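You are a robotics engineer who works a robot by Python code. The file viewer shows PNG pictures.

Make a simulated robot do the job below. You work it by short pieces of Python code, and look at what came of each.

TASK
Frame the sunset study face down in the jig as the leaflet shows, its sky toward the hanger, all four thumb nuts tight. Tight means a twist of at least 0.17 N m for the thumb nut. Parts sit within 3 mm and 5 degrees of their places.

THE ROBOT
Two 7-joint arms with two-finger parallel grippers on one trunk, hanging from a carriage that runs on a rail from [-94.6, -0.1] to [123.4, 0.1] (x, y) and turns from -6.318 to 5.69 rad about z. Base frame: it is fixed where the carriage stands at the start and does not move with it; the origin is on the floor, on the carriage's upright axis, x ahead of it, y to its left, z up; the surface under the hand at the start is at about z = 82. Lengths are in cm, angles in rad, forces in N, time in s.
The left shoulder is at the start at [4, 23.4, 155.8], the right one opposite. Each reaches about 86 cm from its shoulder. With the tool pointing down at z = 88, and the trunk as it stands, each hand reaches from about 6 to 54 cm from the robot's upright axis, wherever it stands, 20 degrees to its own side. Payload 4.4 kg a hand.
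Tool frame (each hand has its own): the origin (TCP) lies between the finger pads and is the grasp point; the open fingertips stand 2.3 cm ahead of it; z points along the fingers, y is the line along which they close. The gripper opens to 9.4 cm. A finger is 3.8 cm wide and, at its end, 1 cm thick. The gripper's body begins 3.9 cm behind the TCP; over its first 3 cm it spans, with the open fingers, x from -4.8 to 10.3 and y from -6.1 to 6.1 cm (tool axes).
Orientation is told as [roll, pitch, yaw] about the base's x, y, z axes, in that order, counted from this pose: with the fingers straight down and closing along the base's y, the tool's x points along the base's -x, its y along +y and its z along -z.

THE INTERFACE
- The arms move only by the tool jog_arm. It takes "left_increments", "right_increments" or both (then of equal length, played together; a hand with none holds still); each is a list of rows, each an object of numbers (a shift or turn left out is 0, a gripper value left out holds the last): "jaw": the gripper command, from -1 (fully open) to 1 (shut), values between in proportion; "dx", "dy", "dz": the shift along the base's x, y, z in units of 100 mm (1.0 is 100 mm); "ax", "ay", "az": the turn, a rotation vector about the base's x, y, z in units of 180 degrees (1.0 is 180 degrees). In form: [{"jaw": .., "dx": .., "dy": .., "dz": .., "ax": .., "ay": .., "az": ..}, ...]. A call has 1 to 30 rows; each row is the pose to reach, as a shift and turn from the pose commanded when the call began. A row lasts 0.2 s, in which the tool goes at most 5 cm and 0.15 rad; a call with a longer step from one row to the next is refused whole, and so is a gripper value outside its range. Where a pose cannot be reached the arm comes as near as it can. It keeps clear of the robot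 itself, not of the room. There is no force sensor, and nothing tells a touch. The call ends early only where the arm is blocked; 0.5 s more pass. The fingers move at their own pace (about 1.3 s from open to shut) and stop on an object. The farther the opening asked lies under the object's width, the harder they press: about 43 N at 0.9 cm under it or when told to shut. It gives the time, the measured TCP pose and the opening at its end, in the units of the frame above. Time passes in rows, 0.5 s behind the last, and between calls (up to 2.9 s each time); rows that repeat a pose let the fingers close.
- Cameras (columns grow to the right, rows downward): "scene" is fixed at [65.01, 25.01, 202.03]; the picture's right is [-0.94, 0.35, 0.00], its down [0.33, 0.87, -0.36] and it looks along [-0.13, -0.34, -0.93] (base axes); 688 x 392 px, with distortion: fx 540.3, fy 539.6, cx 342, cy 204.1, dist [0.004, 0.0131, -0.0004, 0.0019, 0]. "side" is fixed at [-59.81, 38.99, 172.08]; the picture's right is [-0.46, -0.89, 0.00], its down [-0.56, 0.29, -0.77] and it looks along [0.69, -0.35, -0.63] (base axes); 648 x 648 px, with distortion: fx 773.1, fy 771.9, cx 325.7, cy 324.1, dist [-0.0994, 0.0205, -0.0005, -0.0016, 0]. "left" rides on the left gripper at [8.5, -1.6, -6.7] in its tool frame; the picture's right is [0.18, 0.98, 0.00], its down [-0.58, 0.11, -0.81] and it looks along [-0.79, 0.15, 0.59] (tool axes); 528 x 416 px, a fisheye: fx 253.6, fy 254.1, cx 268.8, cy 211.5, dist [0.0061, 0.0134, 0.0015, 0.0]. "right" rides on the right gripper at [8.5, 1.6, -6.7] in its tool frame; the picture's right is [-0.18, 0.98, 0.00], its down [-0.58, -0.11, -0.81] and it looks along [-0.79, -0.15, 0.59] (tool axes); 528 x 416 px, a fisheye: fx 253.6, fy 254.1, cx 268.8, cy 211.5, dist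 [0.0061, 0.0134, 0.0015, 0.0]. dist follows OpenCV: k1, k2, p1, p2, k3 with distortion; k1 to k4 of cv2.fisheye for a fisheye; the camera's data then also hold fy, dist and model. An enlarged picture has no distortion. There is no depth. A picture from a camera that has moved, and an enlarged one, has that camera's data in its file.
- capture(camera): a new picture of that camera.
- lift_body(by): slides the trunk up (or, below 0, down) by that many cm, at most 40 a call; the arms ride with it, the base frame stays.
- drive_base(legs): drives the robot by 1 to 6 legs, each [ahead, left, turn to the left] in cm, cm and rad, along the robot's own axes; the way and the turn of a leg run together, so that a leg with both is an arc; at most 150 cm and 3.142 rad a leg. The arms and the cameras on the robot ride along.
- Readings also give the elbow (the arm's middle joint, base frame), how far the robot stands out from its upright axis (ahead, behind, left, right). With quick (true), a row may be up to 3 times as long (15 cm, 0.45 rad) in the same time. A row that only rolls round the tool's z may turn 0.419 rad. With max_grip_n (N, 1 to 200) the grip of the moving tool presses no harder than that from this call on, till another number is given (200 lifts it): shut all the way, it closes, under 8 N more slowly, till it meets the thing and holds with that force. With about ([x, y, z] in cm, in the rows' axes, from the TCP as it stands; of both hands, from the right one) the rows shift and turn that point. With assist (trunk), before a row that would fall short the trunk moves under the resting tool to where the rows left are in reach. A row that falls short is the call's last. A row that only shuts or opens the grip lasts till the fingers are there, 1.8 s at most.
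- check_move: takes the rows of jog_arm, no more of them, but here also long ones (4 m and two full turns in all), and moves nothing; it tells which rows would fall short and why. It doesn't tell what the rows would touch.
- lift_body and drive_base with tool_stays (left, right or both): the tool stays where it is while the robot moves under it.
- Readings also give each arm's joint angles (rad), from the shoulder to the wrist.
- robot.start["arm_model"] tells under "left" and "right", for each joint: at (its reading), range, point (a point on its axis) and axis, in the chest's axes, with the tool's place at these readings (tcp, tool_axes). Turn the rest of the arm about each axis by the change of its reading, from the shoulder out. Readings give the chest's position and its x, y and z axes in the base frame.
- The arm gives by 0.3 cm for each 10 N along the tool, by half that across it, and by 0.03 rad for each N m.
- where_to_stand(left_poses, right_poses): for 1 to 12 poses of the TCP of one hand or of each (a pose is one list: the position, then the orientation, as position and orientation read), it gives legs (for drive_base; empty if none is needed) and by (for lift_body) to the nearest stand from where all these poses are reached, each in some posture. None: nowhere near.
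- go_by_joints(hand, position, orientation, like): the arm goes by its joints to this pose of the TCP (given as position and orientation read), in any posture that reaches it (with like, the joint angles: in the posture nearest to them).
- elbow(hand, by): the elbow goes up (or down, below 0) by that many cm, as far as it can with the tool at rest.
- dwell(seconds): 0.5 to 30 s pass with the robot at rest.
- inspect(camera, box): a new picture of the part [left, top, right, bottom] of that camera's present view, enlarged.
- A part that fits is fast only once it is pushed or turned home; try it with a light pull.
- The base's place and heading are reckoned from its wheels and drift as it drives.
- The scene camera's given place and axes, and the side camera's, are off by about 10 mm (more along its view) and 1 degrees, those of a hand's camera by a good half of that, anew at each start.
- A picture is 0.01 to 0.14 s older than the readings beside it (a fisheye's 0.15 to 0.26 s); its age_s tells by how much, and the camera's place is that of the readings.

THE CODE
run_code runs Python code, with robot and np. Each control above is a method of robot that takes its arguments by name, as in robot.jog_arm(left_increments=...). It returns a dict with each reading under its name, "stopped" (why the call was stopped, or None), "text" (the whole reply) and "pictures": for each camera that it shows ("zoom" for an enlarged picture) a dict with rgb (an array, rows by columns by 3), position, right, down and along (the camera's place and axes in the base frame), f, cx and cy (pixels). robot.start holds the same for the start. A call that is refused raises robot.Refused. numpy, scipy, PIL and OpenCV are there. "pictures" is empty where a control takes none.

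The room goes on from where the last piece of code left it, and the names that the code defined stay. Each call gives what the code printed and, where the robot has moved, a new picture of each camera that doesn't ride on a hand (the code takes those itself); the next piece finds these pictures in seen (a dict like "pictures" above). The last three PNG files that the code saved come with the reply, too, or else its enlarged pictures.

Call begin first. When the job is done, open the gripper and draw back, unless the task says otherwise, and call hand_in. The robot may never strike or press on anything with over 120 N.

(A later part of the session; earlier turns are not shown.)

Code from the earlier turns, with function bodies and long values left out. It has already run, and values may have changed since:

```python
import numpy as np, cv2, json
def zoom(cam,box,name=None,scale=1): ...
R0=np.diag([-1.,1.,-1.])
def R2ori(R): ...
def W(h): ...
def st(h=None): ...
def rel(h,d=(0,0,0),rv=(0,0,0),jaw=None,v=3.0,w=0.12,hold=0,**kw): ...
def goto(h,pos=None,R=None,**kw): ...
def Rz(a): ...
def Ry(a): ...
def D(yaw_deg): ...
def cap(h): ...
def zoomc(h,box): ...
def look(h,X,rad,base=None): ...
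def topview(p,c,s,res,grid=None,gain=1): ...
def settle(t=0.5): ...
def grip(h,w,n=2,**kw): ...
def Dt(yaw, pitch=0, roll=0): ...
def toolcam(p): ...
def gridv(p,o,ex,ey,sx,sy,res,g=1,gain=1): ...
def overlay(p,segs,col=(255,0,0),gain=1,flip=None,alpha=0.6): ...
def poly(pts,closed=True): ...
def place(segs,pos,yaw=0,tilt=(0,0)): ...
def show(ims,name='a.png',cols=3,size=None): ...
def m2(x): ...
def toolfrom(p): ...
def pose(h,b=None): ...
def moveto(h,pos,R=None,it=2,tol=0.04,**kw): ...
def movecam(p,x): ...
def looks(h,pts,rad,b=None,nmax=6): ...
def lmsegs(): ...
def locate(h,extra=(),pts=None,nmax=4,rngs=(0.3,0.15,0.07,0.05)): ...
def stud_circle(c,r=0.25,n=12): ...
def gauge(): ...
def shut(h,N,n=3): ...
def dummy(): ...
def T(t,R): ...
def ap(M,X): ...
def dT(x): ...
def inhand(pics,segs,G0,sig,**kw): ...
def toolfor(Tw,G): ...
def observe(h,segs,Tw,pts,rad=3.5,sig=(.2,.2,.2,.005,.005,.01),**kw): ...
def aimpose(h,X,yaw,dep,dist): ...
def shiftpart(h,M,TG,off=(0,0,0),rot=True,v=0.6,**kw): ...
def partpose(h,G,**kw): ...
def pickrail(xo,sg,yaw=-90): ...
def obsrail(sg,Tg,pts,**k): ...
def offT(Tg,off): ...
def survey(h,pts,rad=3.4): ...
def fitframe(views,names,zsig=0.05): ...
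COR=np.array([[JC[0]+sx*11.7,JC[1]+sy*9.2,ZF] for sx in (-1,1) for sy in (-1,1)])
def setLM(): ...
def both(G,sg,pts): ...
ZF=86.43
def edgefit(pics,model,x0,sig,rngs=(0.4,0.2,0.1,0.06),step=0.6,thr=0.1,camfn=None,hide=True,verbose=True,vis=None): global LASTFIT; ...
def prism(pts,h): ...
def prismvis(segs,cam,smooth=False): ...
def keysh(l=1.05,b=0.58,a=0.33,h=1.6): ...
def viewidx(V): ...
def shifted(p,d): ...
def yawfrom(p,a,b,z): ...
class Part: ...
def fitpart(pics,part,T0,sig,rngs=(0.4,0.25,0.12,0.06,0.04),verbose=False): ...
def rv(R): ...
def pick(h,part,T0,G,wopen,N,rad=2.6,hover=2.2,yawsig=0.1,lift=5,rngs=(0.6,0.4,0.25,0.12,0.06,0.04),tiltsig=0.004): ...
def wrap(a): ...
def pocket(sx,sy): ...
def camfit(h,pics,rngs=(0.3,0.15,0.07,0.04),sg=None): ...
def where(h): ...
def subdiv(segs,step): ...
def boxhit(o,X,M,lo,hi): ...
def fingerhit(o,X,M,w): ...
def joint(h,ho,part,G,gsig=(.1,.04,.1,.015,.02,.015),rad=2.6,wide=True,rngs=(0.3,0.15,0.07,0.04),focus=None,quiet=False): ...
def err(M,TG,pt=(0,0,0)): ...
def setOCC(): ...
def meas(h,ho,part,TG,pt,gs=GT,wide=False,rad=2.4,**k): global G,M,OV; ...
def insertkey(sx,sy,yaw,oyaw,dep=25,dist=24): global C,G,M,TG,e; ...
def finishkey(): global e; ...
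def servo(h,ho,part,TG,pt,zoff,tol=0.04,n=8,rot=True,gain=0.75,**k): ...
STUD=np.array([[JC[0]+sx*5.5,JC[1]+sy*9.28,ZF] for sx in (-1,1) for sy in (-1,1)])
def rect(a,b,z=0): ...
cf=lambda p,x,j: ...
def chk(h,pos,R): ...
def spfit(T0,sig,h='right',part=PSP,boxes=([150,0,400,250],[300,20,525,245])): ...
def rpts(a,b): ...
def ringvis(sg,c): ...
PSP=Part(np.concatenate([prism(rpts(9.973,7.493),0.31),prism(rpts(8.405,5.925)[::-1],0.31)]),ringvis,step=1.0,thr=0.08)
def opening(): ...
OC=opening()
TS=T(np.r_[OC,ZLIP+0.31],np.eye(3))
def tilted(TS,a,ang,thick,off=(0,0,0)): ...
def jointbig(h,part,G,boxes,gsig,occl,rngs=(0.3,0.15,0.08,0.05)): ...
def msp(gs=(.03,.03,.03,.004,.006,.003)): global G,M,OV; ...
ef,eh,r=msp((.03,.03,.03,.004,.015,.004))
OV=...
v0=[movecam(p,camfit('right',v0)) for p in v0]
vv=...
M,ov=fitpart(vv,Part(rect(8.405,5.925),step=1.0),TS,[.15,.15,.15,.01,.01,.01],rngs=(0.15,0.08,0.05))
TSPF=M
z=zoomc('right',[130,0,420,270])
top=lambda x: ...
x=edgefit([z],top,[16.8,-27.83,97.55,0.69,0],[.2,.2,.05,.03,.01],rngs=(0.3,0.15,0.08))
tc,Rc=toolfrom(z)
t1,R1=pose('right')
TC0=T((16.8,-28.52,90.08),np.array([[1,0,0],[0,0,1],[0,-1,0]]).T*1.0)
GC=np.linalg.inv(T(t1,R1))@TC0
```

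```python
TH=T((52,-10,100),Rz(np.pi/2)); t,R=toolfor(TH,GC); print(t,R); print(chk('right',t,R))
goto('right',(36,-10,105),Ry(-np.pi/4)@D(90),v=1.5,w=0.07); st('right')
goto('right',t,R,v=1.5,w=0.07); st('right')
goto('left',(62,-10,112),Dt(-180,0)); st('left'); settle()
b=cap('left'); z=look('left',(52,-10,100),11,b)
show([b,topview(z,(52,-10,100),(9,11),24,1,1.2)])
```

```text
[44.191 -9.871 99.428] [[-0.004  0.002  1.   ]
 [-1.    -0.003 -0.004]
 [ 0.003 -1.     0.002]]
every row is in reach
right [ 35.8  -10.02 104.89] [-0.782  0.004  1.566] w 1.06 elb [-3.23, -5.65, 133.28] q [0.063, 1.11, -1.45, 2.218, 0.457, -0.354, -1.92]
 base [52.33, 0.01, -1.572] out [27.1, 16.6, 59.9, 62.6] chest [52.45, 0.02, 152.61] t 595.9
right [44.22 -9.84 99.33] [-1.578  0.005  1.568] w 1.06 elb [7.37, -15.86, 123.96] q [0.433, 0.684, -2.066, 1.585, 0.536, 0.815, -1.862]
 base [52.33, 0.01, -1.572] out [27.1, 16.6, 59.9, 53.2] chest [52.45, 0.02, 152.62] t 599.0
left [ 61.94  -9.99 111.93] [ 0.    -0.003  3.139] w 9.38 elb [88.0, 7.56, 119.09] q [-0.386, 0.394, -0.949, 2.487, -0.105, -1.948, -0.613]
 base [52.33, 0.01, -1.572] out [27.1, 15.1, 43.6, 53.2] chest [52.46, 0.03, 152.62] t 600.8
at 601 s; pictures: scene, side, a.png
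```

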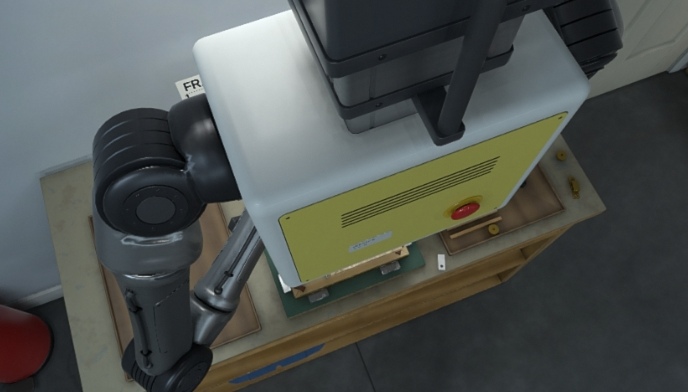

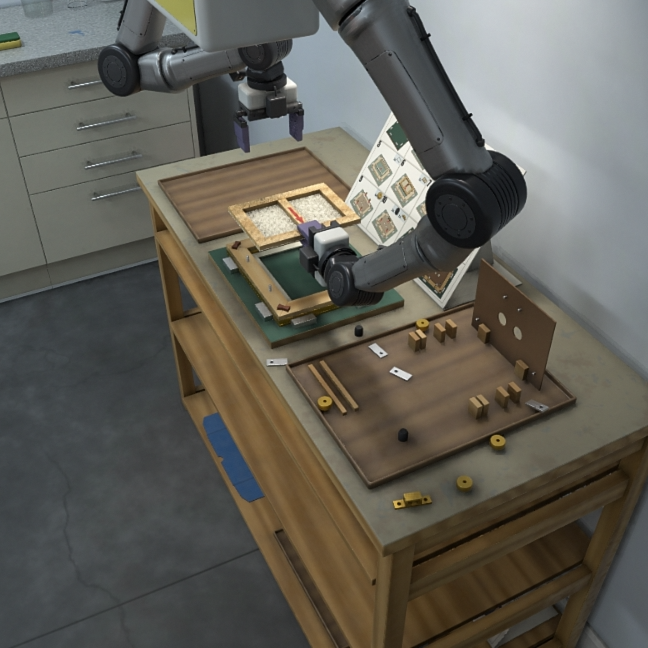

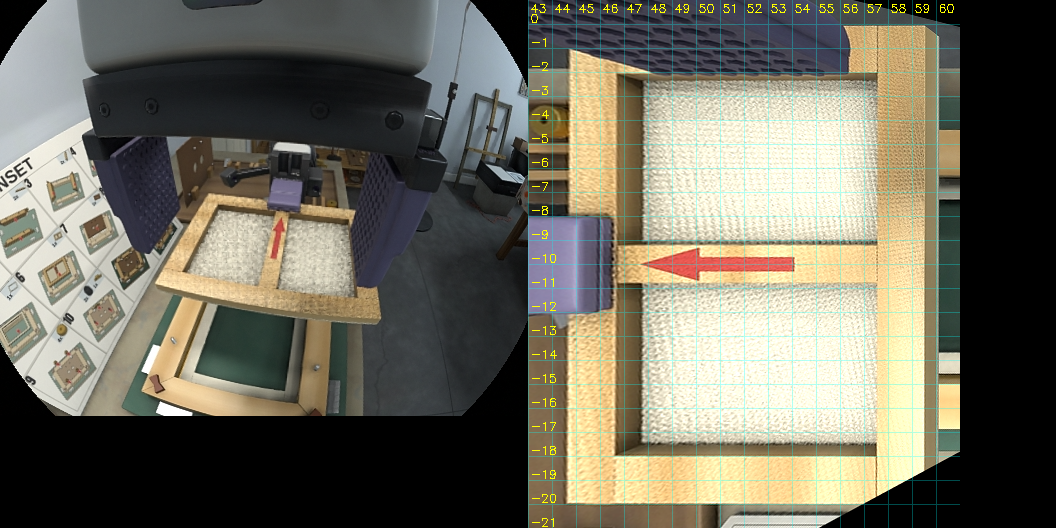

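```python
def cvsegs(a=9.98,b=7.48,w=2.0,c=0.8,h=1.39):
    return np.concatenate([prism(rpts(a,b),h),poly([(c,-b+w,0),(a-w,-b+w,0),(a-w,b-w,0),(c,b-w,0)]),poly([(-c,-b+w,0),(-a+w,-b+w,0),(-a+w,b-w,0),(-c,b-w,0)])])
def cvvis(sg,c): v=prismvis(sg[:12],c); v[8:]=False; return np.r_[v,np.ones(8,bool)]
moveto('left',(56,-10,106),D(-180),it=1); settle()
pics=[zoomc('left',b) for b in ([60,20,280,240],[260,20,480,240],[170,100,390,280])]
mod=lambda x:ap(TH@dT(x),cvsegs(*x[6:11]))
x=edgefit(pics,mod,[0]*6+[9.98,7.48,2.0,0.8,1.39],[.2,.2,.2,.01,.02,.01,.02,.02,.1,.1,.05],vis=lambda p,x:cvvis(mod(x),p['position']),rngs=(0.35,0.2,0.1,0.06),thr=0.15,step=1.0)
PCV=Part(cvsegs(*x[6:11]),cvvis,step=1.0,thr=0.15); T1=TH@dT(x); print(T1)
ov=[overlay(p,mod(x)[cvvis(mod(x),p['position'])],col=(0,255,0)) for p in pics]
grip('left',3.6,max_grip_n=35)
GL=T((0,0,1.45),Rz(np.pi/2).T.T@R0); GL=np.linalg.inv(T((52,-10,101.45),D(-180)))@TH
t,R=toolfor(T1,GL); tc,Rc=toolfrom(pics[0]); print(chk('left',t,R))
rel('left',t+[0,0,1.6]-tc,rv(R@Rc.T),v=1,hold=2)
pics=[zoomc('left',b) for b in ([60,20,280,240],[260,20,480,240],[170,40,390,260])]
T2,ov2=fitpart(pics,PCV,T1,[.15,.15,.15,.01,.01,.01],rngs=(0.25,0.12,0.06)); print(np.linalg.inv(T(*toolfrom(pics[0])))@T2,LASTFIT)
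show(ov+ov2,size=300)
```

```text
fit n 203 inl 184 med 0.006 x [-0.017 -0.04   0.025 -0.002  0.006 -0.001 10.002  7.458  1.977  0.808  1.14 ] sd [0.004 0.021 0.021 0.002 0.001 0.001 0.017 0.015 0.006 0.004 0.022]
[[  0.001  -1.     -0.002  52.04 ]
 [  1.      0.001   0.006 -10.017]
 [ -0.006  -0.002   1.    100.025]
 [  0.      0.      0.      1.   ]]
every row is in reach
[[-0.003 -1.     0.002  0.021]
 [-1.     0.003 -0.004  0.157]
 [ 0.004 -0.002 -1.     3.027]
 [ 0.     0.     0.     1.   ]] {'n': 168, 'inl': 130, 'sd': array([0.005, 0.004, 0.004, 0.001, 0.001, 0.001])}
at 607 s; pictures: scene, side, a.png
```

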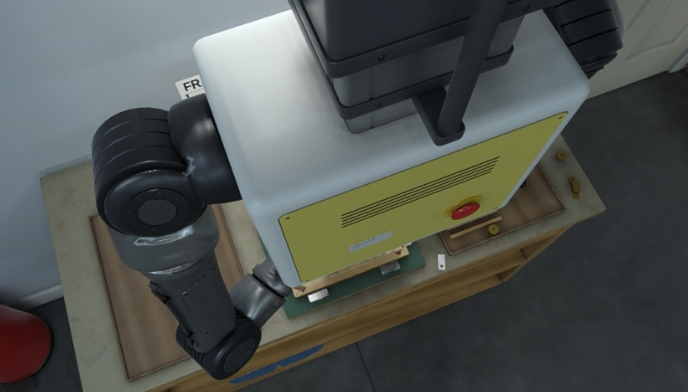

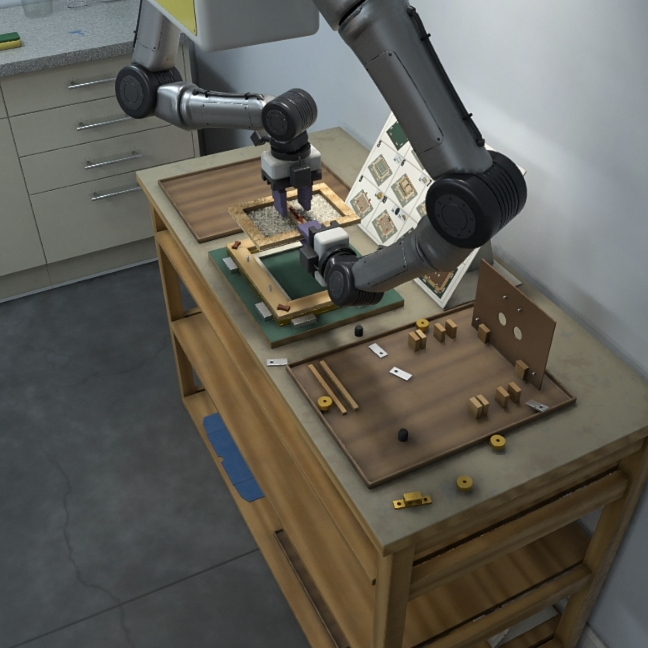

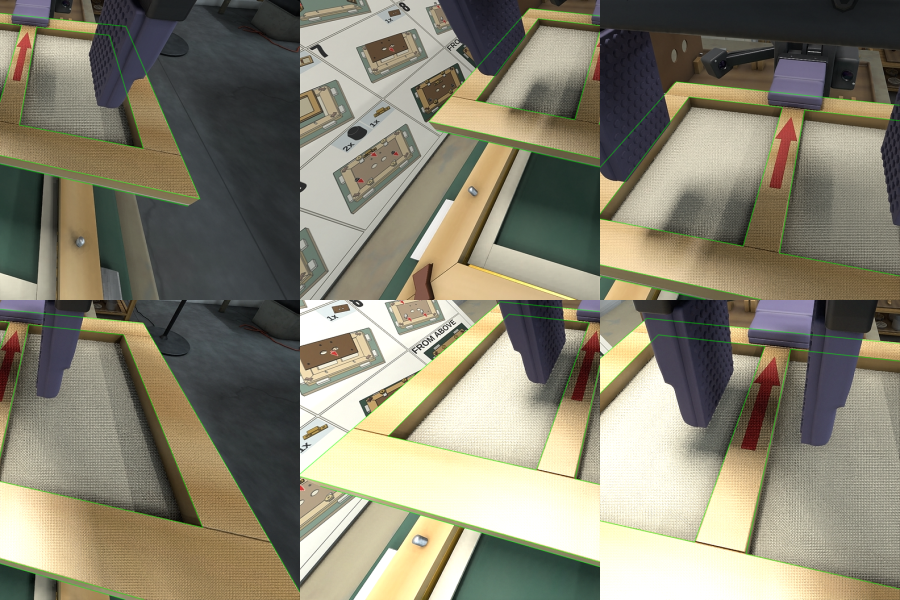

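```python
tc,Rc=toolfrom(pics[0]); t,R=toolfor(T2,GL); rel('left',t-tc,v=0.5,hold=2)
def cvhand(G0,sig=(.15,.15,.15,.01,.01,.01)):
    pics=[toolcam(zoomc('left',b)) for b in ([40,20,270,250],[270,20,500,250],[170,10,390,230])]
    G,ov=fitpart(pics,PCV,G0,sig,rngs=(0.25,0.12,0.06)); print(G[:3,3],rv(G[:3,:3]@GL[:3,:3].T),LASTFIT['inl'],'/',LASTFIT['n']); return G,ov
G,ov=cvhand(GL)
assert abs(G[1,3])<0.25 and G[2,3]<1.75
print(shut('left',35))
assert 1.2<W('left')<1.8
grip('right',4.5,n=3); rel('right',(-7,0,0),v=1.5,hold=1); print(W('left'))
G,ov=cvhand(G); show(ov,size=300)
```

```text
[-0.032 -0.019  1.371] [-0.007  0.001 -0.003] 146 / 190
1.52
1.13
[-0.038 -0.106  1.238] [-0.014 -0.004 -0.004] 77 / 118
at 613 s; pictures: scene, side, a.png
```

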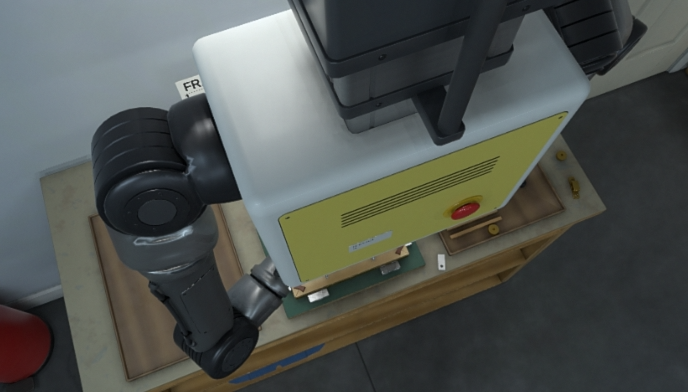

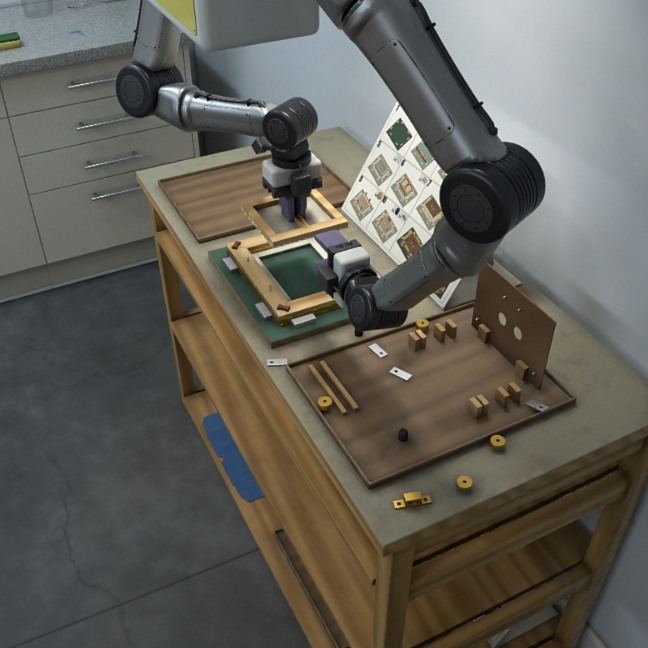

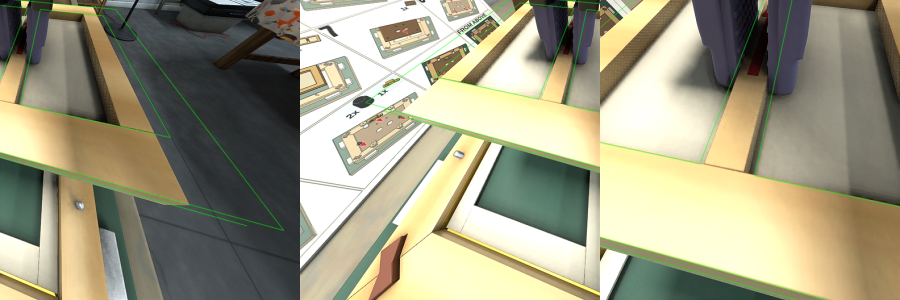

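```python
print(shut('left',10)); settle(1.0); print(W('left'))
b=cap('left'); zs=zoom('side',[215,160,375,270])
show([b,zs['rgb']],size=528)
```

```text
1.33
1.33
at 616 s; pictures: scene, side, a.png
```

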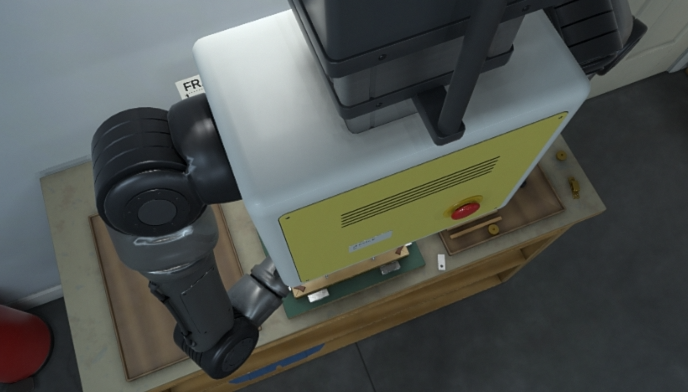

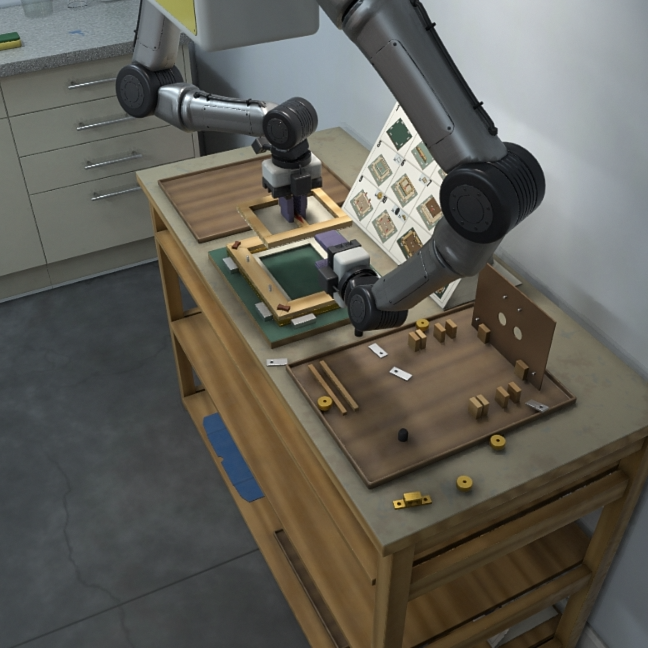

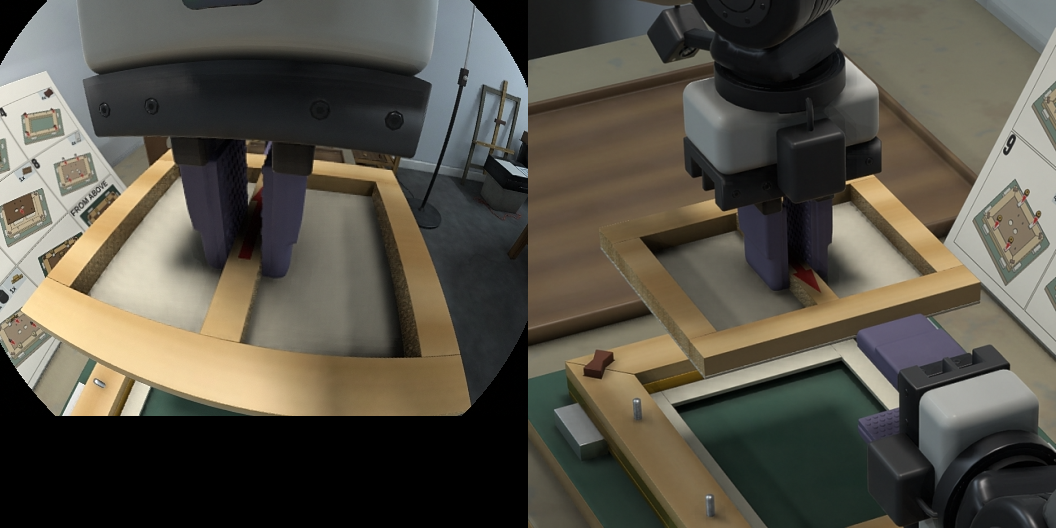

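```python
goto('right',(30,-8,103),Ry(-np.pi/4)@D(90),v=2); goto('right',(24,-5,103),D(90),v=2)
CV0=cvsegs(10.0,7.47,1.98,0.805,1.39)
def cvhand(G0,sx0=0.85):
    pics=[toolcam(zoomc('left',b)) for b in ([40,20,270,250],[270,20,500,250],[170,10,390,230])]
    mod=lambda x:ap(G0@dT(x),CV0*[x[6],x[7],1])
    x=edgefit(pics,mod,[0]*6+[sx0,1],[.1,.1,.1,.01,.01,.005,.05,.005],vis=lambda p,x:cvvis(mod(x),p['position']),rngs=(0.6,0.4,0.25,0.12,0.06),thr=0.15,step=1.0)
    G=G0@dT(x); print(G[:3,3],rv(G[:3,:3]@GL[:3,:3].T))
    return G,x[6:8],[overlay(p,mod(x)[cvvis(mod(x),p['position'])],col=(0,255,0)) for p in pics]
ZCV=TSPF[2,3]+0.05+1.39
TG=T(np.r_[OC,ZCV],Rz(np.pi)); G=T((-0.035,0,1.37),GL[:3,:3])
t,R=toolfor(offT(TG,(0,0,3.2)),G); print(t,R2ori(R))
goto('left',(54,-12,98),D(-135),v=1.5,w=0.07); goto('left',t+[0,0,2],R,v=1.5,w=0.07); moveto('left',t,R,it=1,v=1); settle(); print(W('left'))
G,sc_,ov=cvhand(G); show(ov,size=350)
```

```text
[ 54.341 -12.351  90.692] [ 0.     0.    -1.571]
1.33
fit n 157 inl 137 med 0.004 x [ 0.048  0.019  0.152 -0.005  0.007 -0.     0.826  1.003] sd [0.01  0.036 0.033 0.001 0.001 0.001 0.004 0.004]
[-0.054 -0.048  1.218] [-0.007  0.005  0.   ]
at 628 s; pictures: scene, side, a.png
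```

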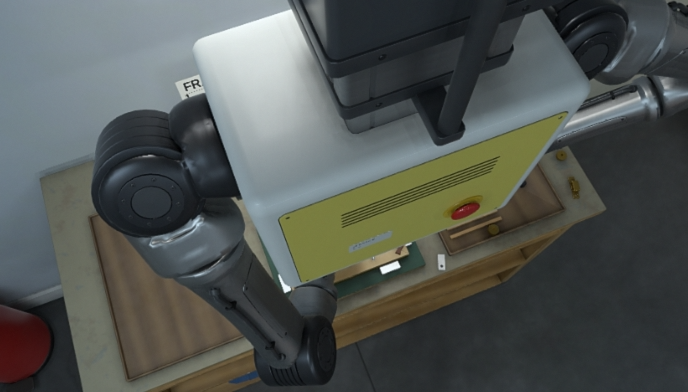

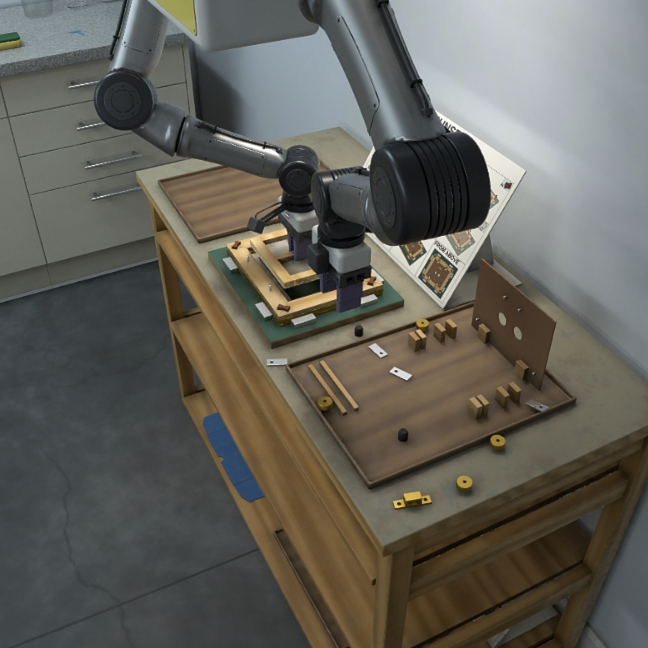

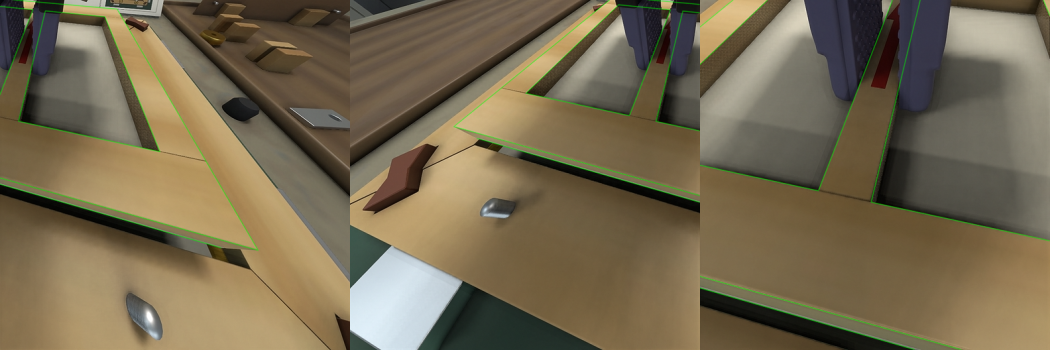

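```python
GV=G.copy(); GP=G.copy(); GP[:3,3]=(-0.045,-0.025,1.37)
PCVs=Part(CV0*[sc_[0],sc_[1],1],cvvis,step=1.0,thr=0.15)
def mcv():
    global M,OV
    Mv,Gv,OV=jointbig('left',PCVs,GV,([30,10,260,240],[280,10,510,240],[170,0,390,200]),(.02,.02,.02,.003,.003,.002),[((-8.4,-7.55,-1.5),(8.4,7.55,.05))])
    M=Mv@np.linalg.inv(Gv)@GP; e,r=err(M,TG); print(' e',e,'r',r,'Gv',Gv[:3,3],LASTFIT['inl'],'/',LASTFIT['n']); return e,r
e,r=mcv()
rel('left',np.array([0,0,2.1])-e,-r,v=0.4,hold=2); e,r=mcv()
for k in range(4):
    if np.abs(e[:2]).max()<0.05: break
    rel('left',(-e[0]*.8,-e[1]*.8,0),hold=2); e,r=mcv()
rel('left',(-e[0]*.5,-e[1]*.5,1.45-e[2]),v=0.2,hold=2); e,r=mcv()
show(OV,size=300)
```

```text
e [ 0.035 -0.     3.202] r [ 0.008 -0.009  0.002] Gv [-0.052 -0.041  1.219] 203 / 219
 e [-0.112 -0.128  2.025] r [ 0.    -0.005  0.002] Gv [-0.052 -0.041  1.217] 199 / 208
 e [-0.039  0.058  2.019] r [ 0.    -0.006  0.002] Gv [-0.052 -0.05   1.216] 223 / 239
 e [0.087 0.003 2.083] r [ 0.    -0.005  0.001] Gv [-0.052 -0.046  1.217] 222 / 234
 e [ 0.057 -0.019  2.065] r [ 0.    -0.007  0.001] Gv [-0.052 -0.044  1.216] 217 / 227
 e [-0.106  0.06   2.071] r [ 0.    -0.006  0.002] Gv [-0.052 -0.041  1.218] 203 / 211
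 e [-0.053 -0.09   1.517] r [-0.003 -0.005  0.002] Gv [-0.051 -0.042  1.218] 213 / 219
at 633 s; pictures: scene, side, a.png
```

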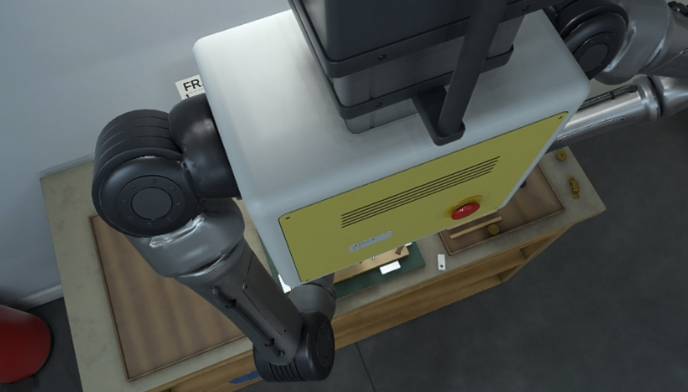

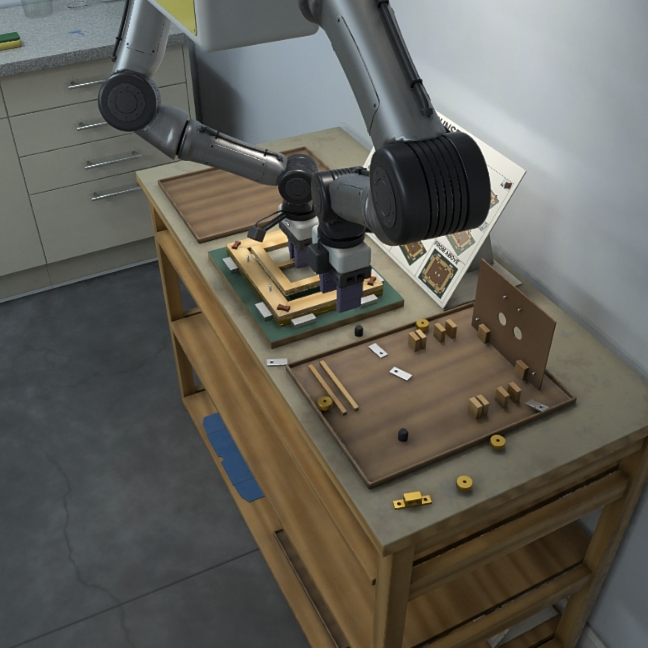

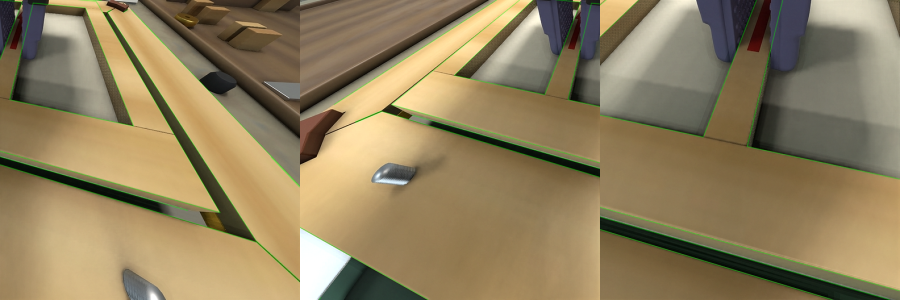

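```python
for zt in (1.0,0.5,0.0):
    rel('left',(-e[0]*.6,-e[1]*.6,zt-e[2]),v=0.2,hold=2); e,r=mcv()
    if e[2]-zt>0.3: raise RuntimeError('not following')
if e[2]>0.06: rel('left',(0,0,-0.12),hold=2); e,r=mcv()
grip('left',3.2,n=3); settle(); rel('left',(0,0,5),v=1,hold=1); grip('left',9.42)
vv=[]
for pos,o in (((54,-10,97),(-90,15)),((56,-12,97),(-180,15))):
    goto('left',pos,Dt(*o)); settle(); v=[zoomc('left',b) for b in ([80,0,290,210],[260,0,470,210],[170,100,370,280])]; x=camfit('left',v); vv+=[movecam(p,x) for p in v]
M,ov=fitpart(vv,Part(CV0[12:],step=1.0,thr=0.15),TG,[.15,.15,.15,.01,.01,.01],rngs=(0.2,0.1,0.05)); print(M[:3,3]-np.r_[OC,ZF],rv(M[:3,:3]@Rz(np.pi)),LASTFIT); TCVF=M
show([ov[2],cap('left')],size=450)
```

```text
e [-0.039 -0.062  1.107] r [-0.013 -0.001  0.002] Gv [-0.008 -0.046  1.242] 149 / 228
 e [-0.038 -0.06   0.718] r [-0.027 -0.     0.002] Gv [ 0.065 -0.067  1.248] 162 / 223
 e [-0.003  0.023 -0.193] r [ 0.004 -0.002  0.001] Gv [-0.02  -0.04   1.186] 125 / 177
[ 0.137 -0.023 -0.349] [-0.006  0.001  0.   ] {'n': 245, 'inl': 215, 'sd': array([0.003, 0.004, 0.006, 0.001, 0.001, 0.001])}
at 647 s; pictures: scene, side, a.png
```

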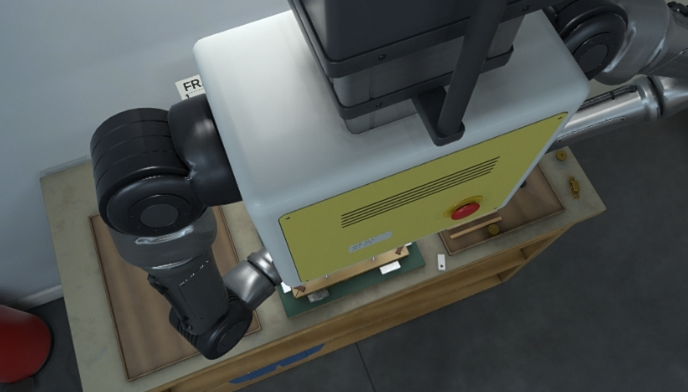

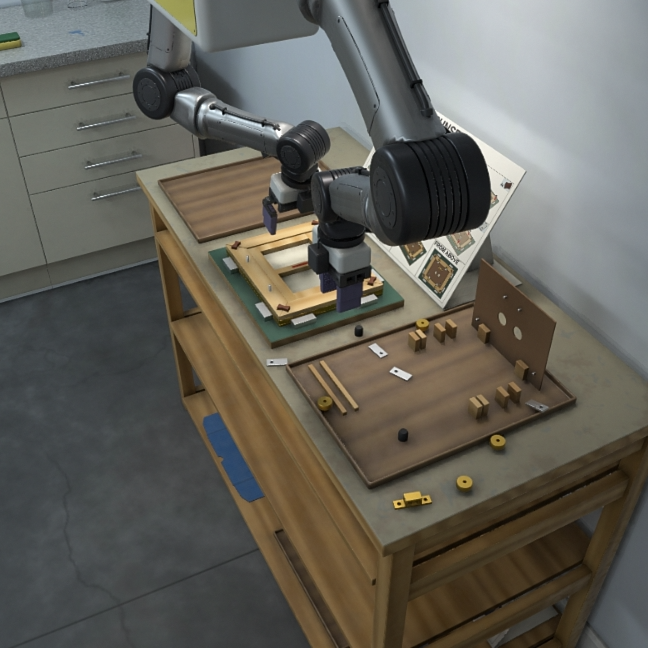

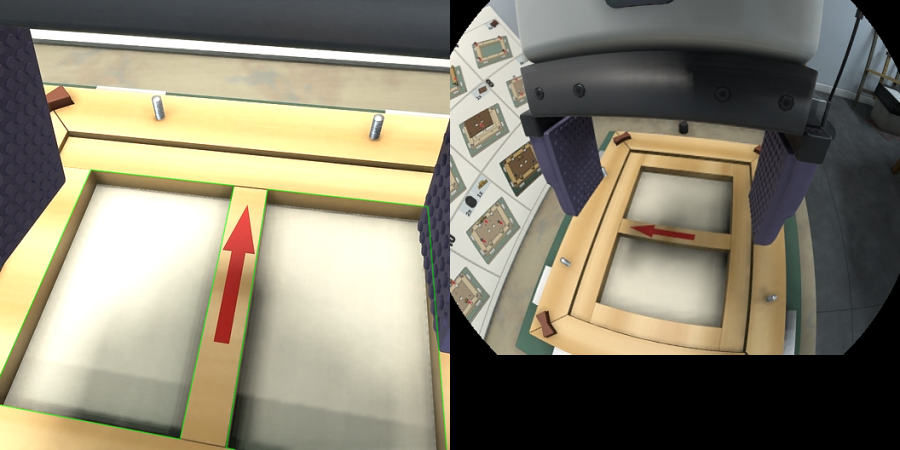

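```python
vs=[]
for pos,o in (((56,-12,97),(-180,10)),((55,-14,98),(-270,10)),((55,-13,98),(-180,10)),((54,-8,98),(-90,10))):
    goto('left',pos,Dt(*o)); 
    if pos[1]!=-13: vs.append(survey('left',COR)+looks('left',STUD+[0,0,0.7],2.0))
ov=fitframe(vs,['far','near','mx','px']); setLM(); setOCC(); OC=opening(); print(OC)
allp=[movecam(p,x) for v in vs for x in [camfit('left',v)] for p in v]
M,ov=fitpart(allp+[],Part(CV0[12:],step=1.0,thr=0.15),TCVF,[.15,.15,.15,.01,.01,.01],rngs=(0.2,0.1,0.05)); print(M[:3,3]-np.r_[OC,ZF],rv(M[:3,:3]@Rz(np.pi)),LASTFIT)
STV=allp
goto('left',(80,-8,100),D(-90))
goto('right',(22,-6,102),D(0)); goto('right',(20,-8,102),D(-90)); grip('right',9.42)
BV=[]
PB=np.array([[16.8,-34.15,90],[16.8,-34.15,94.6],[8.8,-34.15,85.5],[24.8,-34.15,85.5],[8,-34.15,96],[25.6,-34.15,96]])
for pos,o in (((21,-18,96),(-105,-25)),((12,-18,96),(-75,-25)),((16.8,-24,100),(-90,-10))):
    goto('right',pos,Dt(*o)); settle(); b=cap('right'); BV+=looks('right',PB,4.0,b)
st('right')
pp=BV[0]; print(len(BV))
z=look('right',(16.8,-34.15,90),9)
show([gridv(z,(16.8,-34.15,90),(1,0,0),(0,0,1),11,8.5,40,1,1.8)])
```

```text
inl 698 / 714
far [  0.029 -10.95   86.43 ] yaw 0.0006
near [-0.058 10.938 86.43 ] yaw -3.1401
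mx [-13.451  -0.006  86.43 ] yaw -1.5699
px [13.446 -0.027 86.43 ] yaw 1.5717
[ 54.354 -12.361]
[ 0.143 -0.041 -0.352] [-0.005  0.     0.001] {'n': 14, 'inl': 14, 'sd': array([0.066, 0.026, 0.054, 0.009, 0.007, 0.006])}
right [ 16.76 -24.   100.1 ] [ 0.004 -0.172 -1.569] w 9.37 elb [0.32, 3.26, 129.72] q [-0.435, 0.902, -0.391, 2.033, 0.447, -1.086, 0.684]
 base [52.33, 0.01, -1.572] out [28.0, 28.7, 44.6, 60.6] chest [52.37, -0.01, 152.53] t 674.2
15
at 674 s; pictures: scene, side, a.png
```

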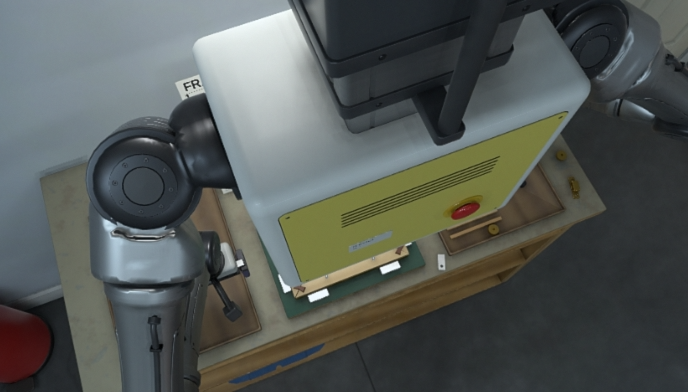

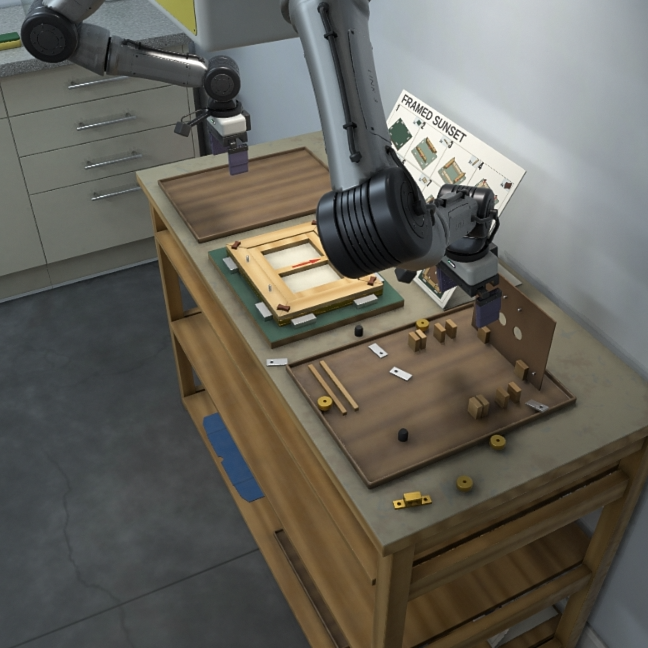

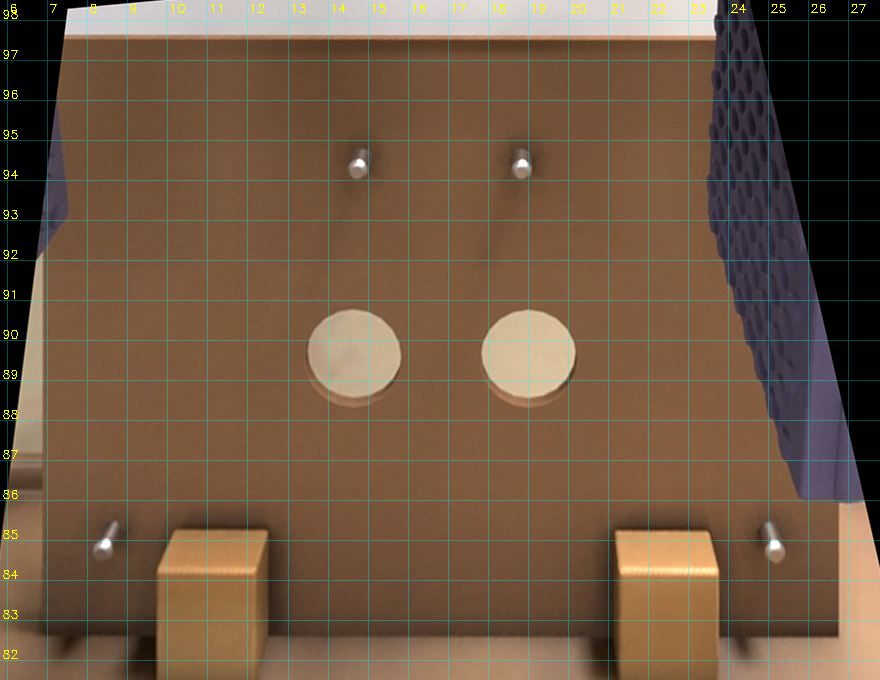

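```python
RB=np.array([[-1,0,0],[0,0,1],[0,1,0]]).T*1.0
def ring(c,r,h,n=20,inner=False):
    a=np.arange(n)*2*np.pi/n; pts=np.c_[c[0]+r*np.cos(a),c[1]+r*np.sin(a)]
    return prism(pts[::-1] if inner else pts,h)
def bksegs(a=9.98,b=7.48,h=0.3,hx=2.2,hy=-0.53,r=1.2): return np.concatenate([prism(rpts(a,b),h),ring((hx,hy),r,h,inner=True),ring((-hx,hy),r,h,inner=True)])
def bkvis(sg,c):
    v=prismvis(sg[:12],c); v[8:]=False; out=[v]
    for k in (12,72): u=prismvis(sg[k:k+60],c); u[40:]=False; out.append(u)
    return np.concatenate(out)
TB0=T((16.82,-34.15,90.08),RB); vi=viewidx(BV)
mod=lambda x:ap(TB0@dT(x),bksegs(*x[6:12])); cf=lambda p,x,j:shifted(p,x[12+3*vi[j]:15+3*vi[j]])
x=edgefit(BV,mod,[0]*6+[9.98,7.48,.3,2.2,-.53,1.2]+[0]*9,[.2,.2,.2,.01,.01,.005,.05,.05,.03,.05,.1,.05]+[.06]*9,camfn=cf,vis=lambda p,x:bkvis(mod(x),p['position']),rngs=(0.25,0.12,0.06),step=0.8,thr=0.06)
TB=TB0@dT(x); BKP=x[6:12]; PBK=Part(bksegs(*BKP),bkvis,step=0.8,thr=0.06); print(TB)
# wanted grip: pad corner (-1.9,0,2.3) lies dep under the board's face, between the holes
Rg=Dt(-90,-45); CN=np.array([-1.88,0,2.28])
def gripT(dep): c=ap(TB0,(0,BKP[4],-dep)); return np.linalg.inv(T(c-Rg@CN,Rg))@TB0
GB=gripT(0.62)
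grip('right',3.3,max_grip_n=20)
t,R=toolfor(TB,gripT(-2.0)); print(t); print(chk('right',t,R))
goto('right',(t[0],t[1]+3,t[2]+5),R); moveto('right',t,R,it=1,v=1); settle(); st('right')
def bkfit(T0,sig=(.15,.15,.15,.004,.004,.004),tool=False):
    pics=[zoomc('right',b) for b in ([170,110,370,280],[150,0,400,200],[30,30,250,270],[300,30,520,270])]
    if tool: pics=[toolcam(p) for p in pics]
    T1,ov=fitpart(pics,PBK,T0,sig,rngs=(0.3,0.15,0.07)); print(LASTFIT['inl'],'/',LASTFIT['n']); return T1,ov,pics
T1,ov,pics=bkfit(TB); print(T1[:3,3]); show(ov+[cap('right')],size=300,cols=5)
```

```text
fit n 320 inl 289 med 0.004 x [-0.059 -0.046 -0.044 -0.001  0.     0.     9.979  7.488  0.248  2.197 -0.492  1.206 -0.01   0.011] sd [0.035 0.046 0.074 0.002 0.001 0.001 0.028 0.022 0.011 0.007 0.007 0.004 0.04  0.038]
[[ -1.      0.     -0.     16.879]
 [ -0.     -0.001   1.    -34.194]
 [  0.      1.      0.001  90.034]
 [  0.      0.      0.      1.   ]]
[ 16.878 -29.252  89.83 ]
every row is in reach
right [ 16.75 -29.37  89.89] [ 0.002 -0.788 -1.574] w 3.28 elb [12.3, 7.97, 121.18] q [-0.447, 0.482, -0.225, 1.546, -0.232, -0.281, 0.752]
 base [52.33, 0.01, -1.572] out [32.3, 28.7, 44.6, 47.5] chest [52.37, -0.01, 152.53] t 681.5
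175 / 191
[ 16.911 -34.215  90.073]
at 681 s; pictures: scene, side, a.png
```

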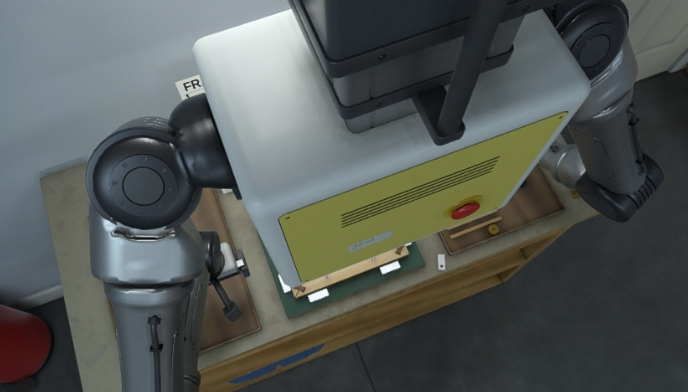

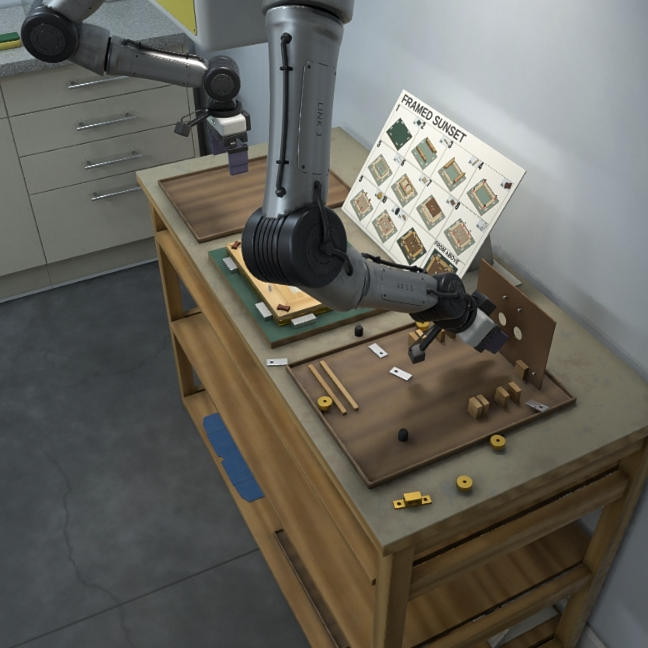

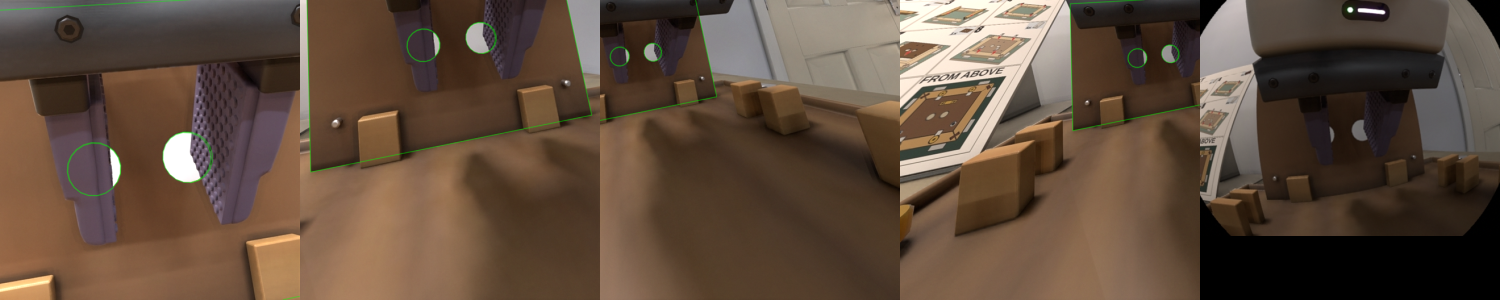

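```python
for dep in (-0.3,0.62):
    tc,Rc=toolfrom(pics[0]); t,R=toolfor(T1,gripT(dep)); rel('right',t-tc,rv(R@Rc.T) if dep<0 else (0,0,0),v=0.3,hold=2)
    T1,ov,pics=bkfit(TB); G=np.linalg.inv(T(*toolfrom(pics[0])))@T1; print(T1[:3,3],'corner in board',ap(np.linalg.inv(G),CN))
print(shut('right',20))
G,ov,pics=bkfit(G,(.15,.15,.15,.02,.02,.02),True); print('corner in board',ap(np.linalg.inv(G),CN),rv(G[:3,:3]@GB[:3,:3].T))
rel('right',(0,0,1.0),v=0.25,hold=2); print(W('right'))
G,ov,pics=bkfit(G,(.15,.15,.15,.02,.02,.02),True); print('corner in board',ap(np.linalg.inv(G),CN),rv(G[:3,:3]@GB[:3,:3].T))
zs=zoom('side',[460,290,560,390])
show(ov[:2]+[zs['rgb']],size=400)
```

```text
131 / 147
[ 16.823 -34.029  89.915] corner in board [ 0.014 -0.478  0.36 ]
124 / 146
[ 16.741 -34.159  89.939] corner in board [-0.081 -0.526 -0.642]
1.93
76 / 91
corner in board [ 0.006 -0.527 -0.647] [-0.005 -0.004  0.001]
1.93
85 / 88
corner in board [ 0.008 -0.535 -0.647] [-0.005 -0.005  0.001]
at 688 s; pictures: scene, side, a.png
```

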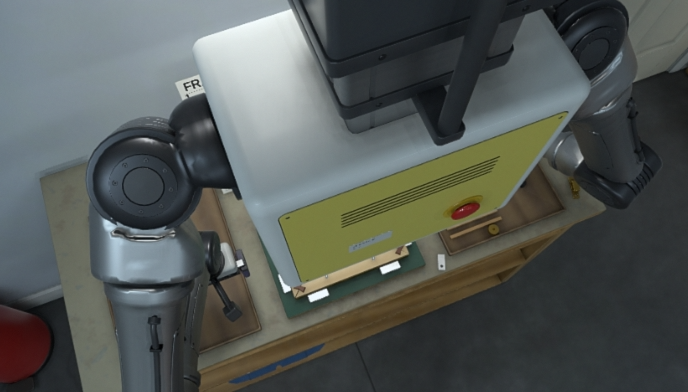

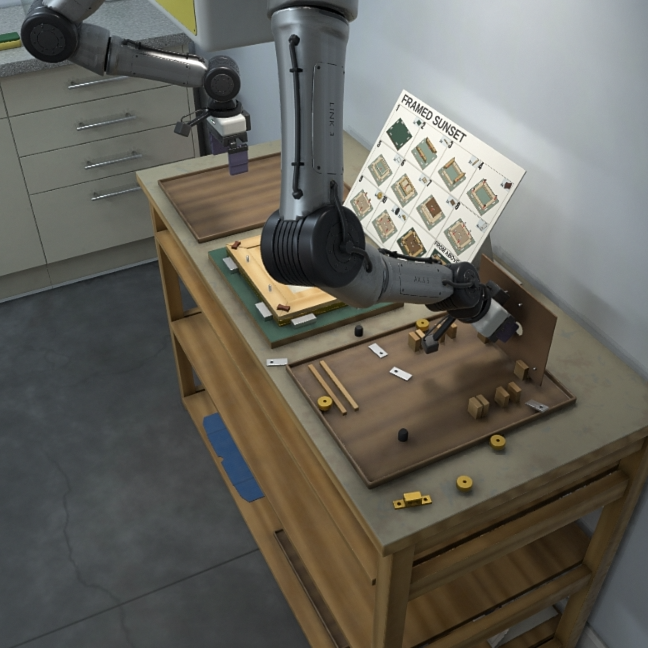

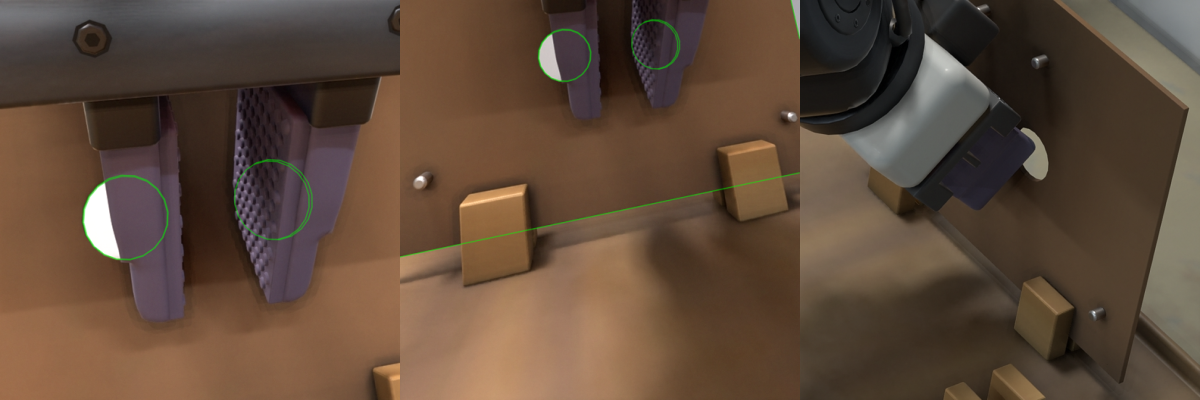

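```python
rel('right',(0,0,4.5),v=0.6,hold=1); goto('right',(19,-18,98),v=1.5)
goto('right',(24,-13,98),Dt(-90,0),v=1,w=0.06); st('right')
G,ov,pics=bkfit(G,(.1,.1,.1,.02,.02,.02),True); print('corner in board',ap(np.linalg.inv(G),CN),rv(G[:3,:3]@GB[:3,:3].T))
print(chk('right',(40,-12,95),Dt(-90,45)))
goto('right',(36,-12,96),Dt(-90,45),v=1,w=0.06); st('right'); settle(2)
G,ov,pics=bkfit(G,(.1,.1,.1,.02,.02,.02),True); print('corner in board',ap(np.linalg.inv(G),CN),rv(G[:3,:3]@GB[:3,:3].T))
show(ov[:2],size=300)
```

```text
right [ 24.02 -13.07  98.16] [ 0.003  0.001 -1.569] w 1.93 elb [5.85, 11.02, 127.1] q [-0.63, 0.696, -0.401, 2.131, 0.264, -1.265, 0.672]
 base [52.33, 0.01, -1.572] out [27.1, 28.8, 44.6, 54.7] chest [52.34, 0.03, 152.66] t 695.5
86 / 92
corner in board [-0.022 -0.554 -0.664] [-0.009 -0.003 -0.002]
every row is in reach
right [ 36.18 -12.04  96.14] [-0.005  0.79  -1.57 ] w 1.93 elb [16.73, 0.88, 117.18] q [-0.206, 0.384, -0.654, 1.754, 0.684, -1.965, 0.742]
 base [52.33, 0.01, -1.572] out [30.1, 28.8, 44.6, 43.6] chest [52.34, 0.03, 152.65] t 698.7
100 / 100
corner in board [ 0.016 -0.54  -0.65 ] [-0.004 -0.005  0.001]
at 701 s; pictures: scene, side, a.png
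```

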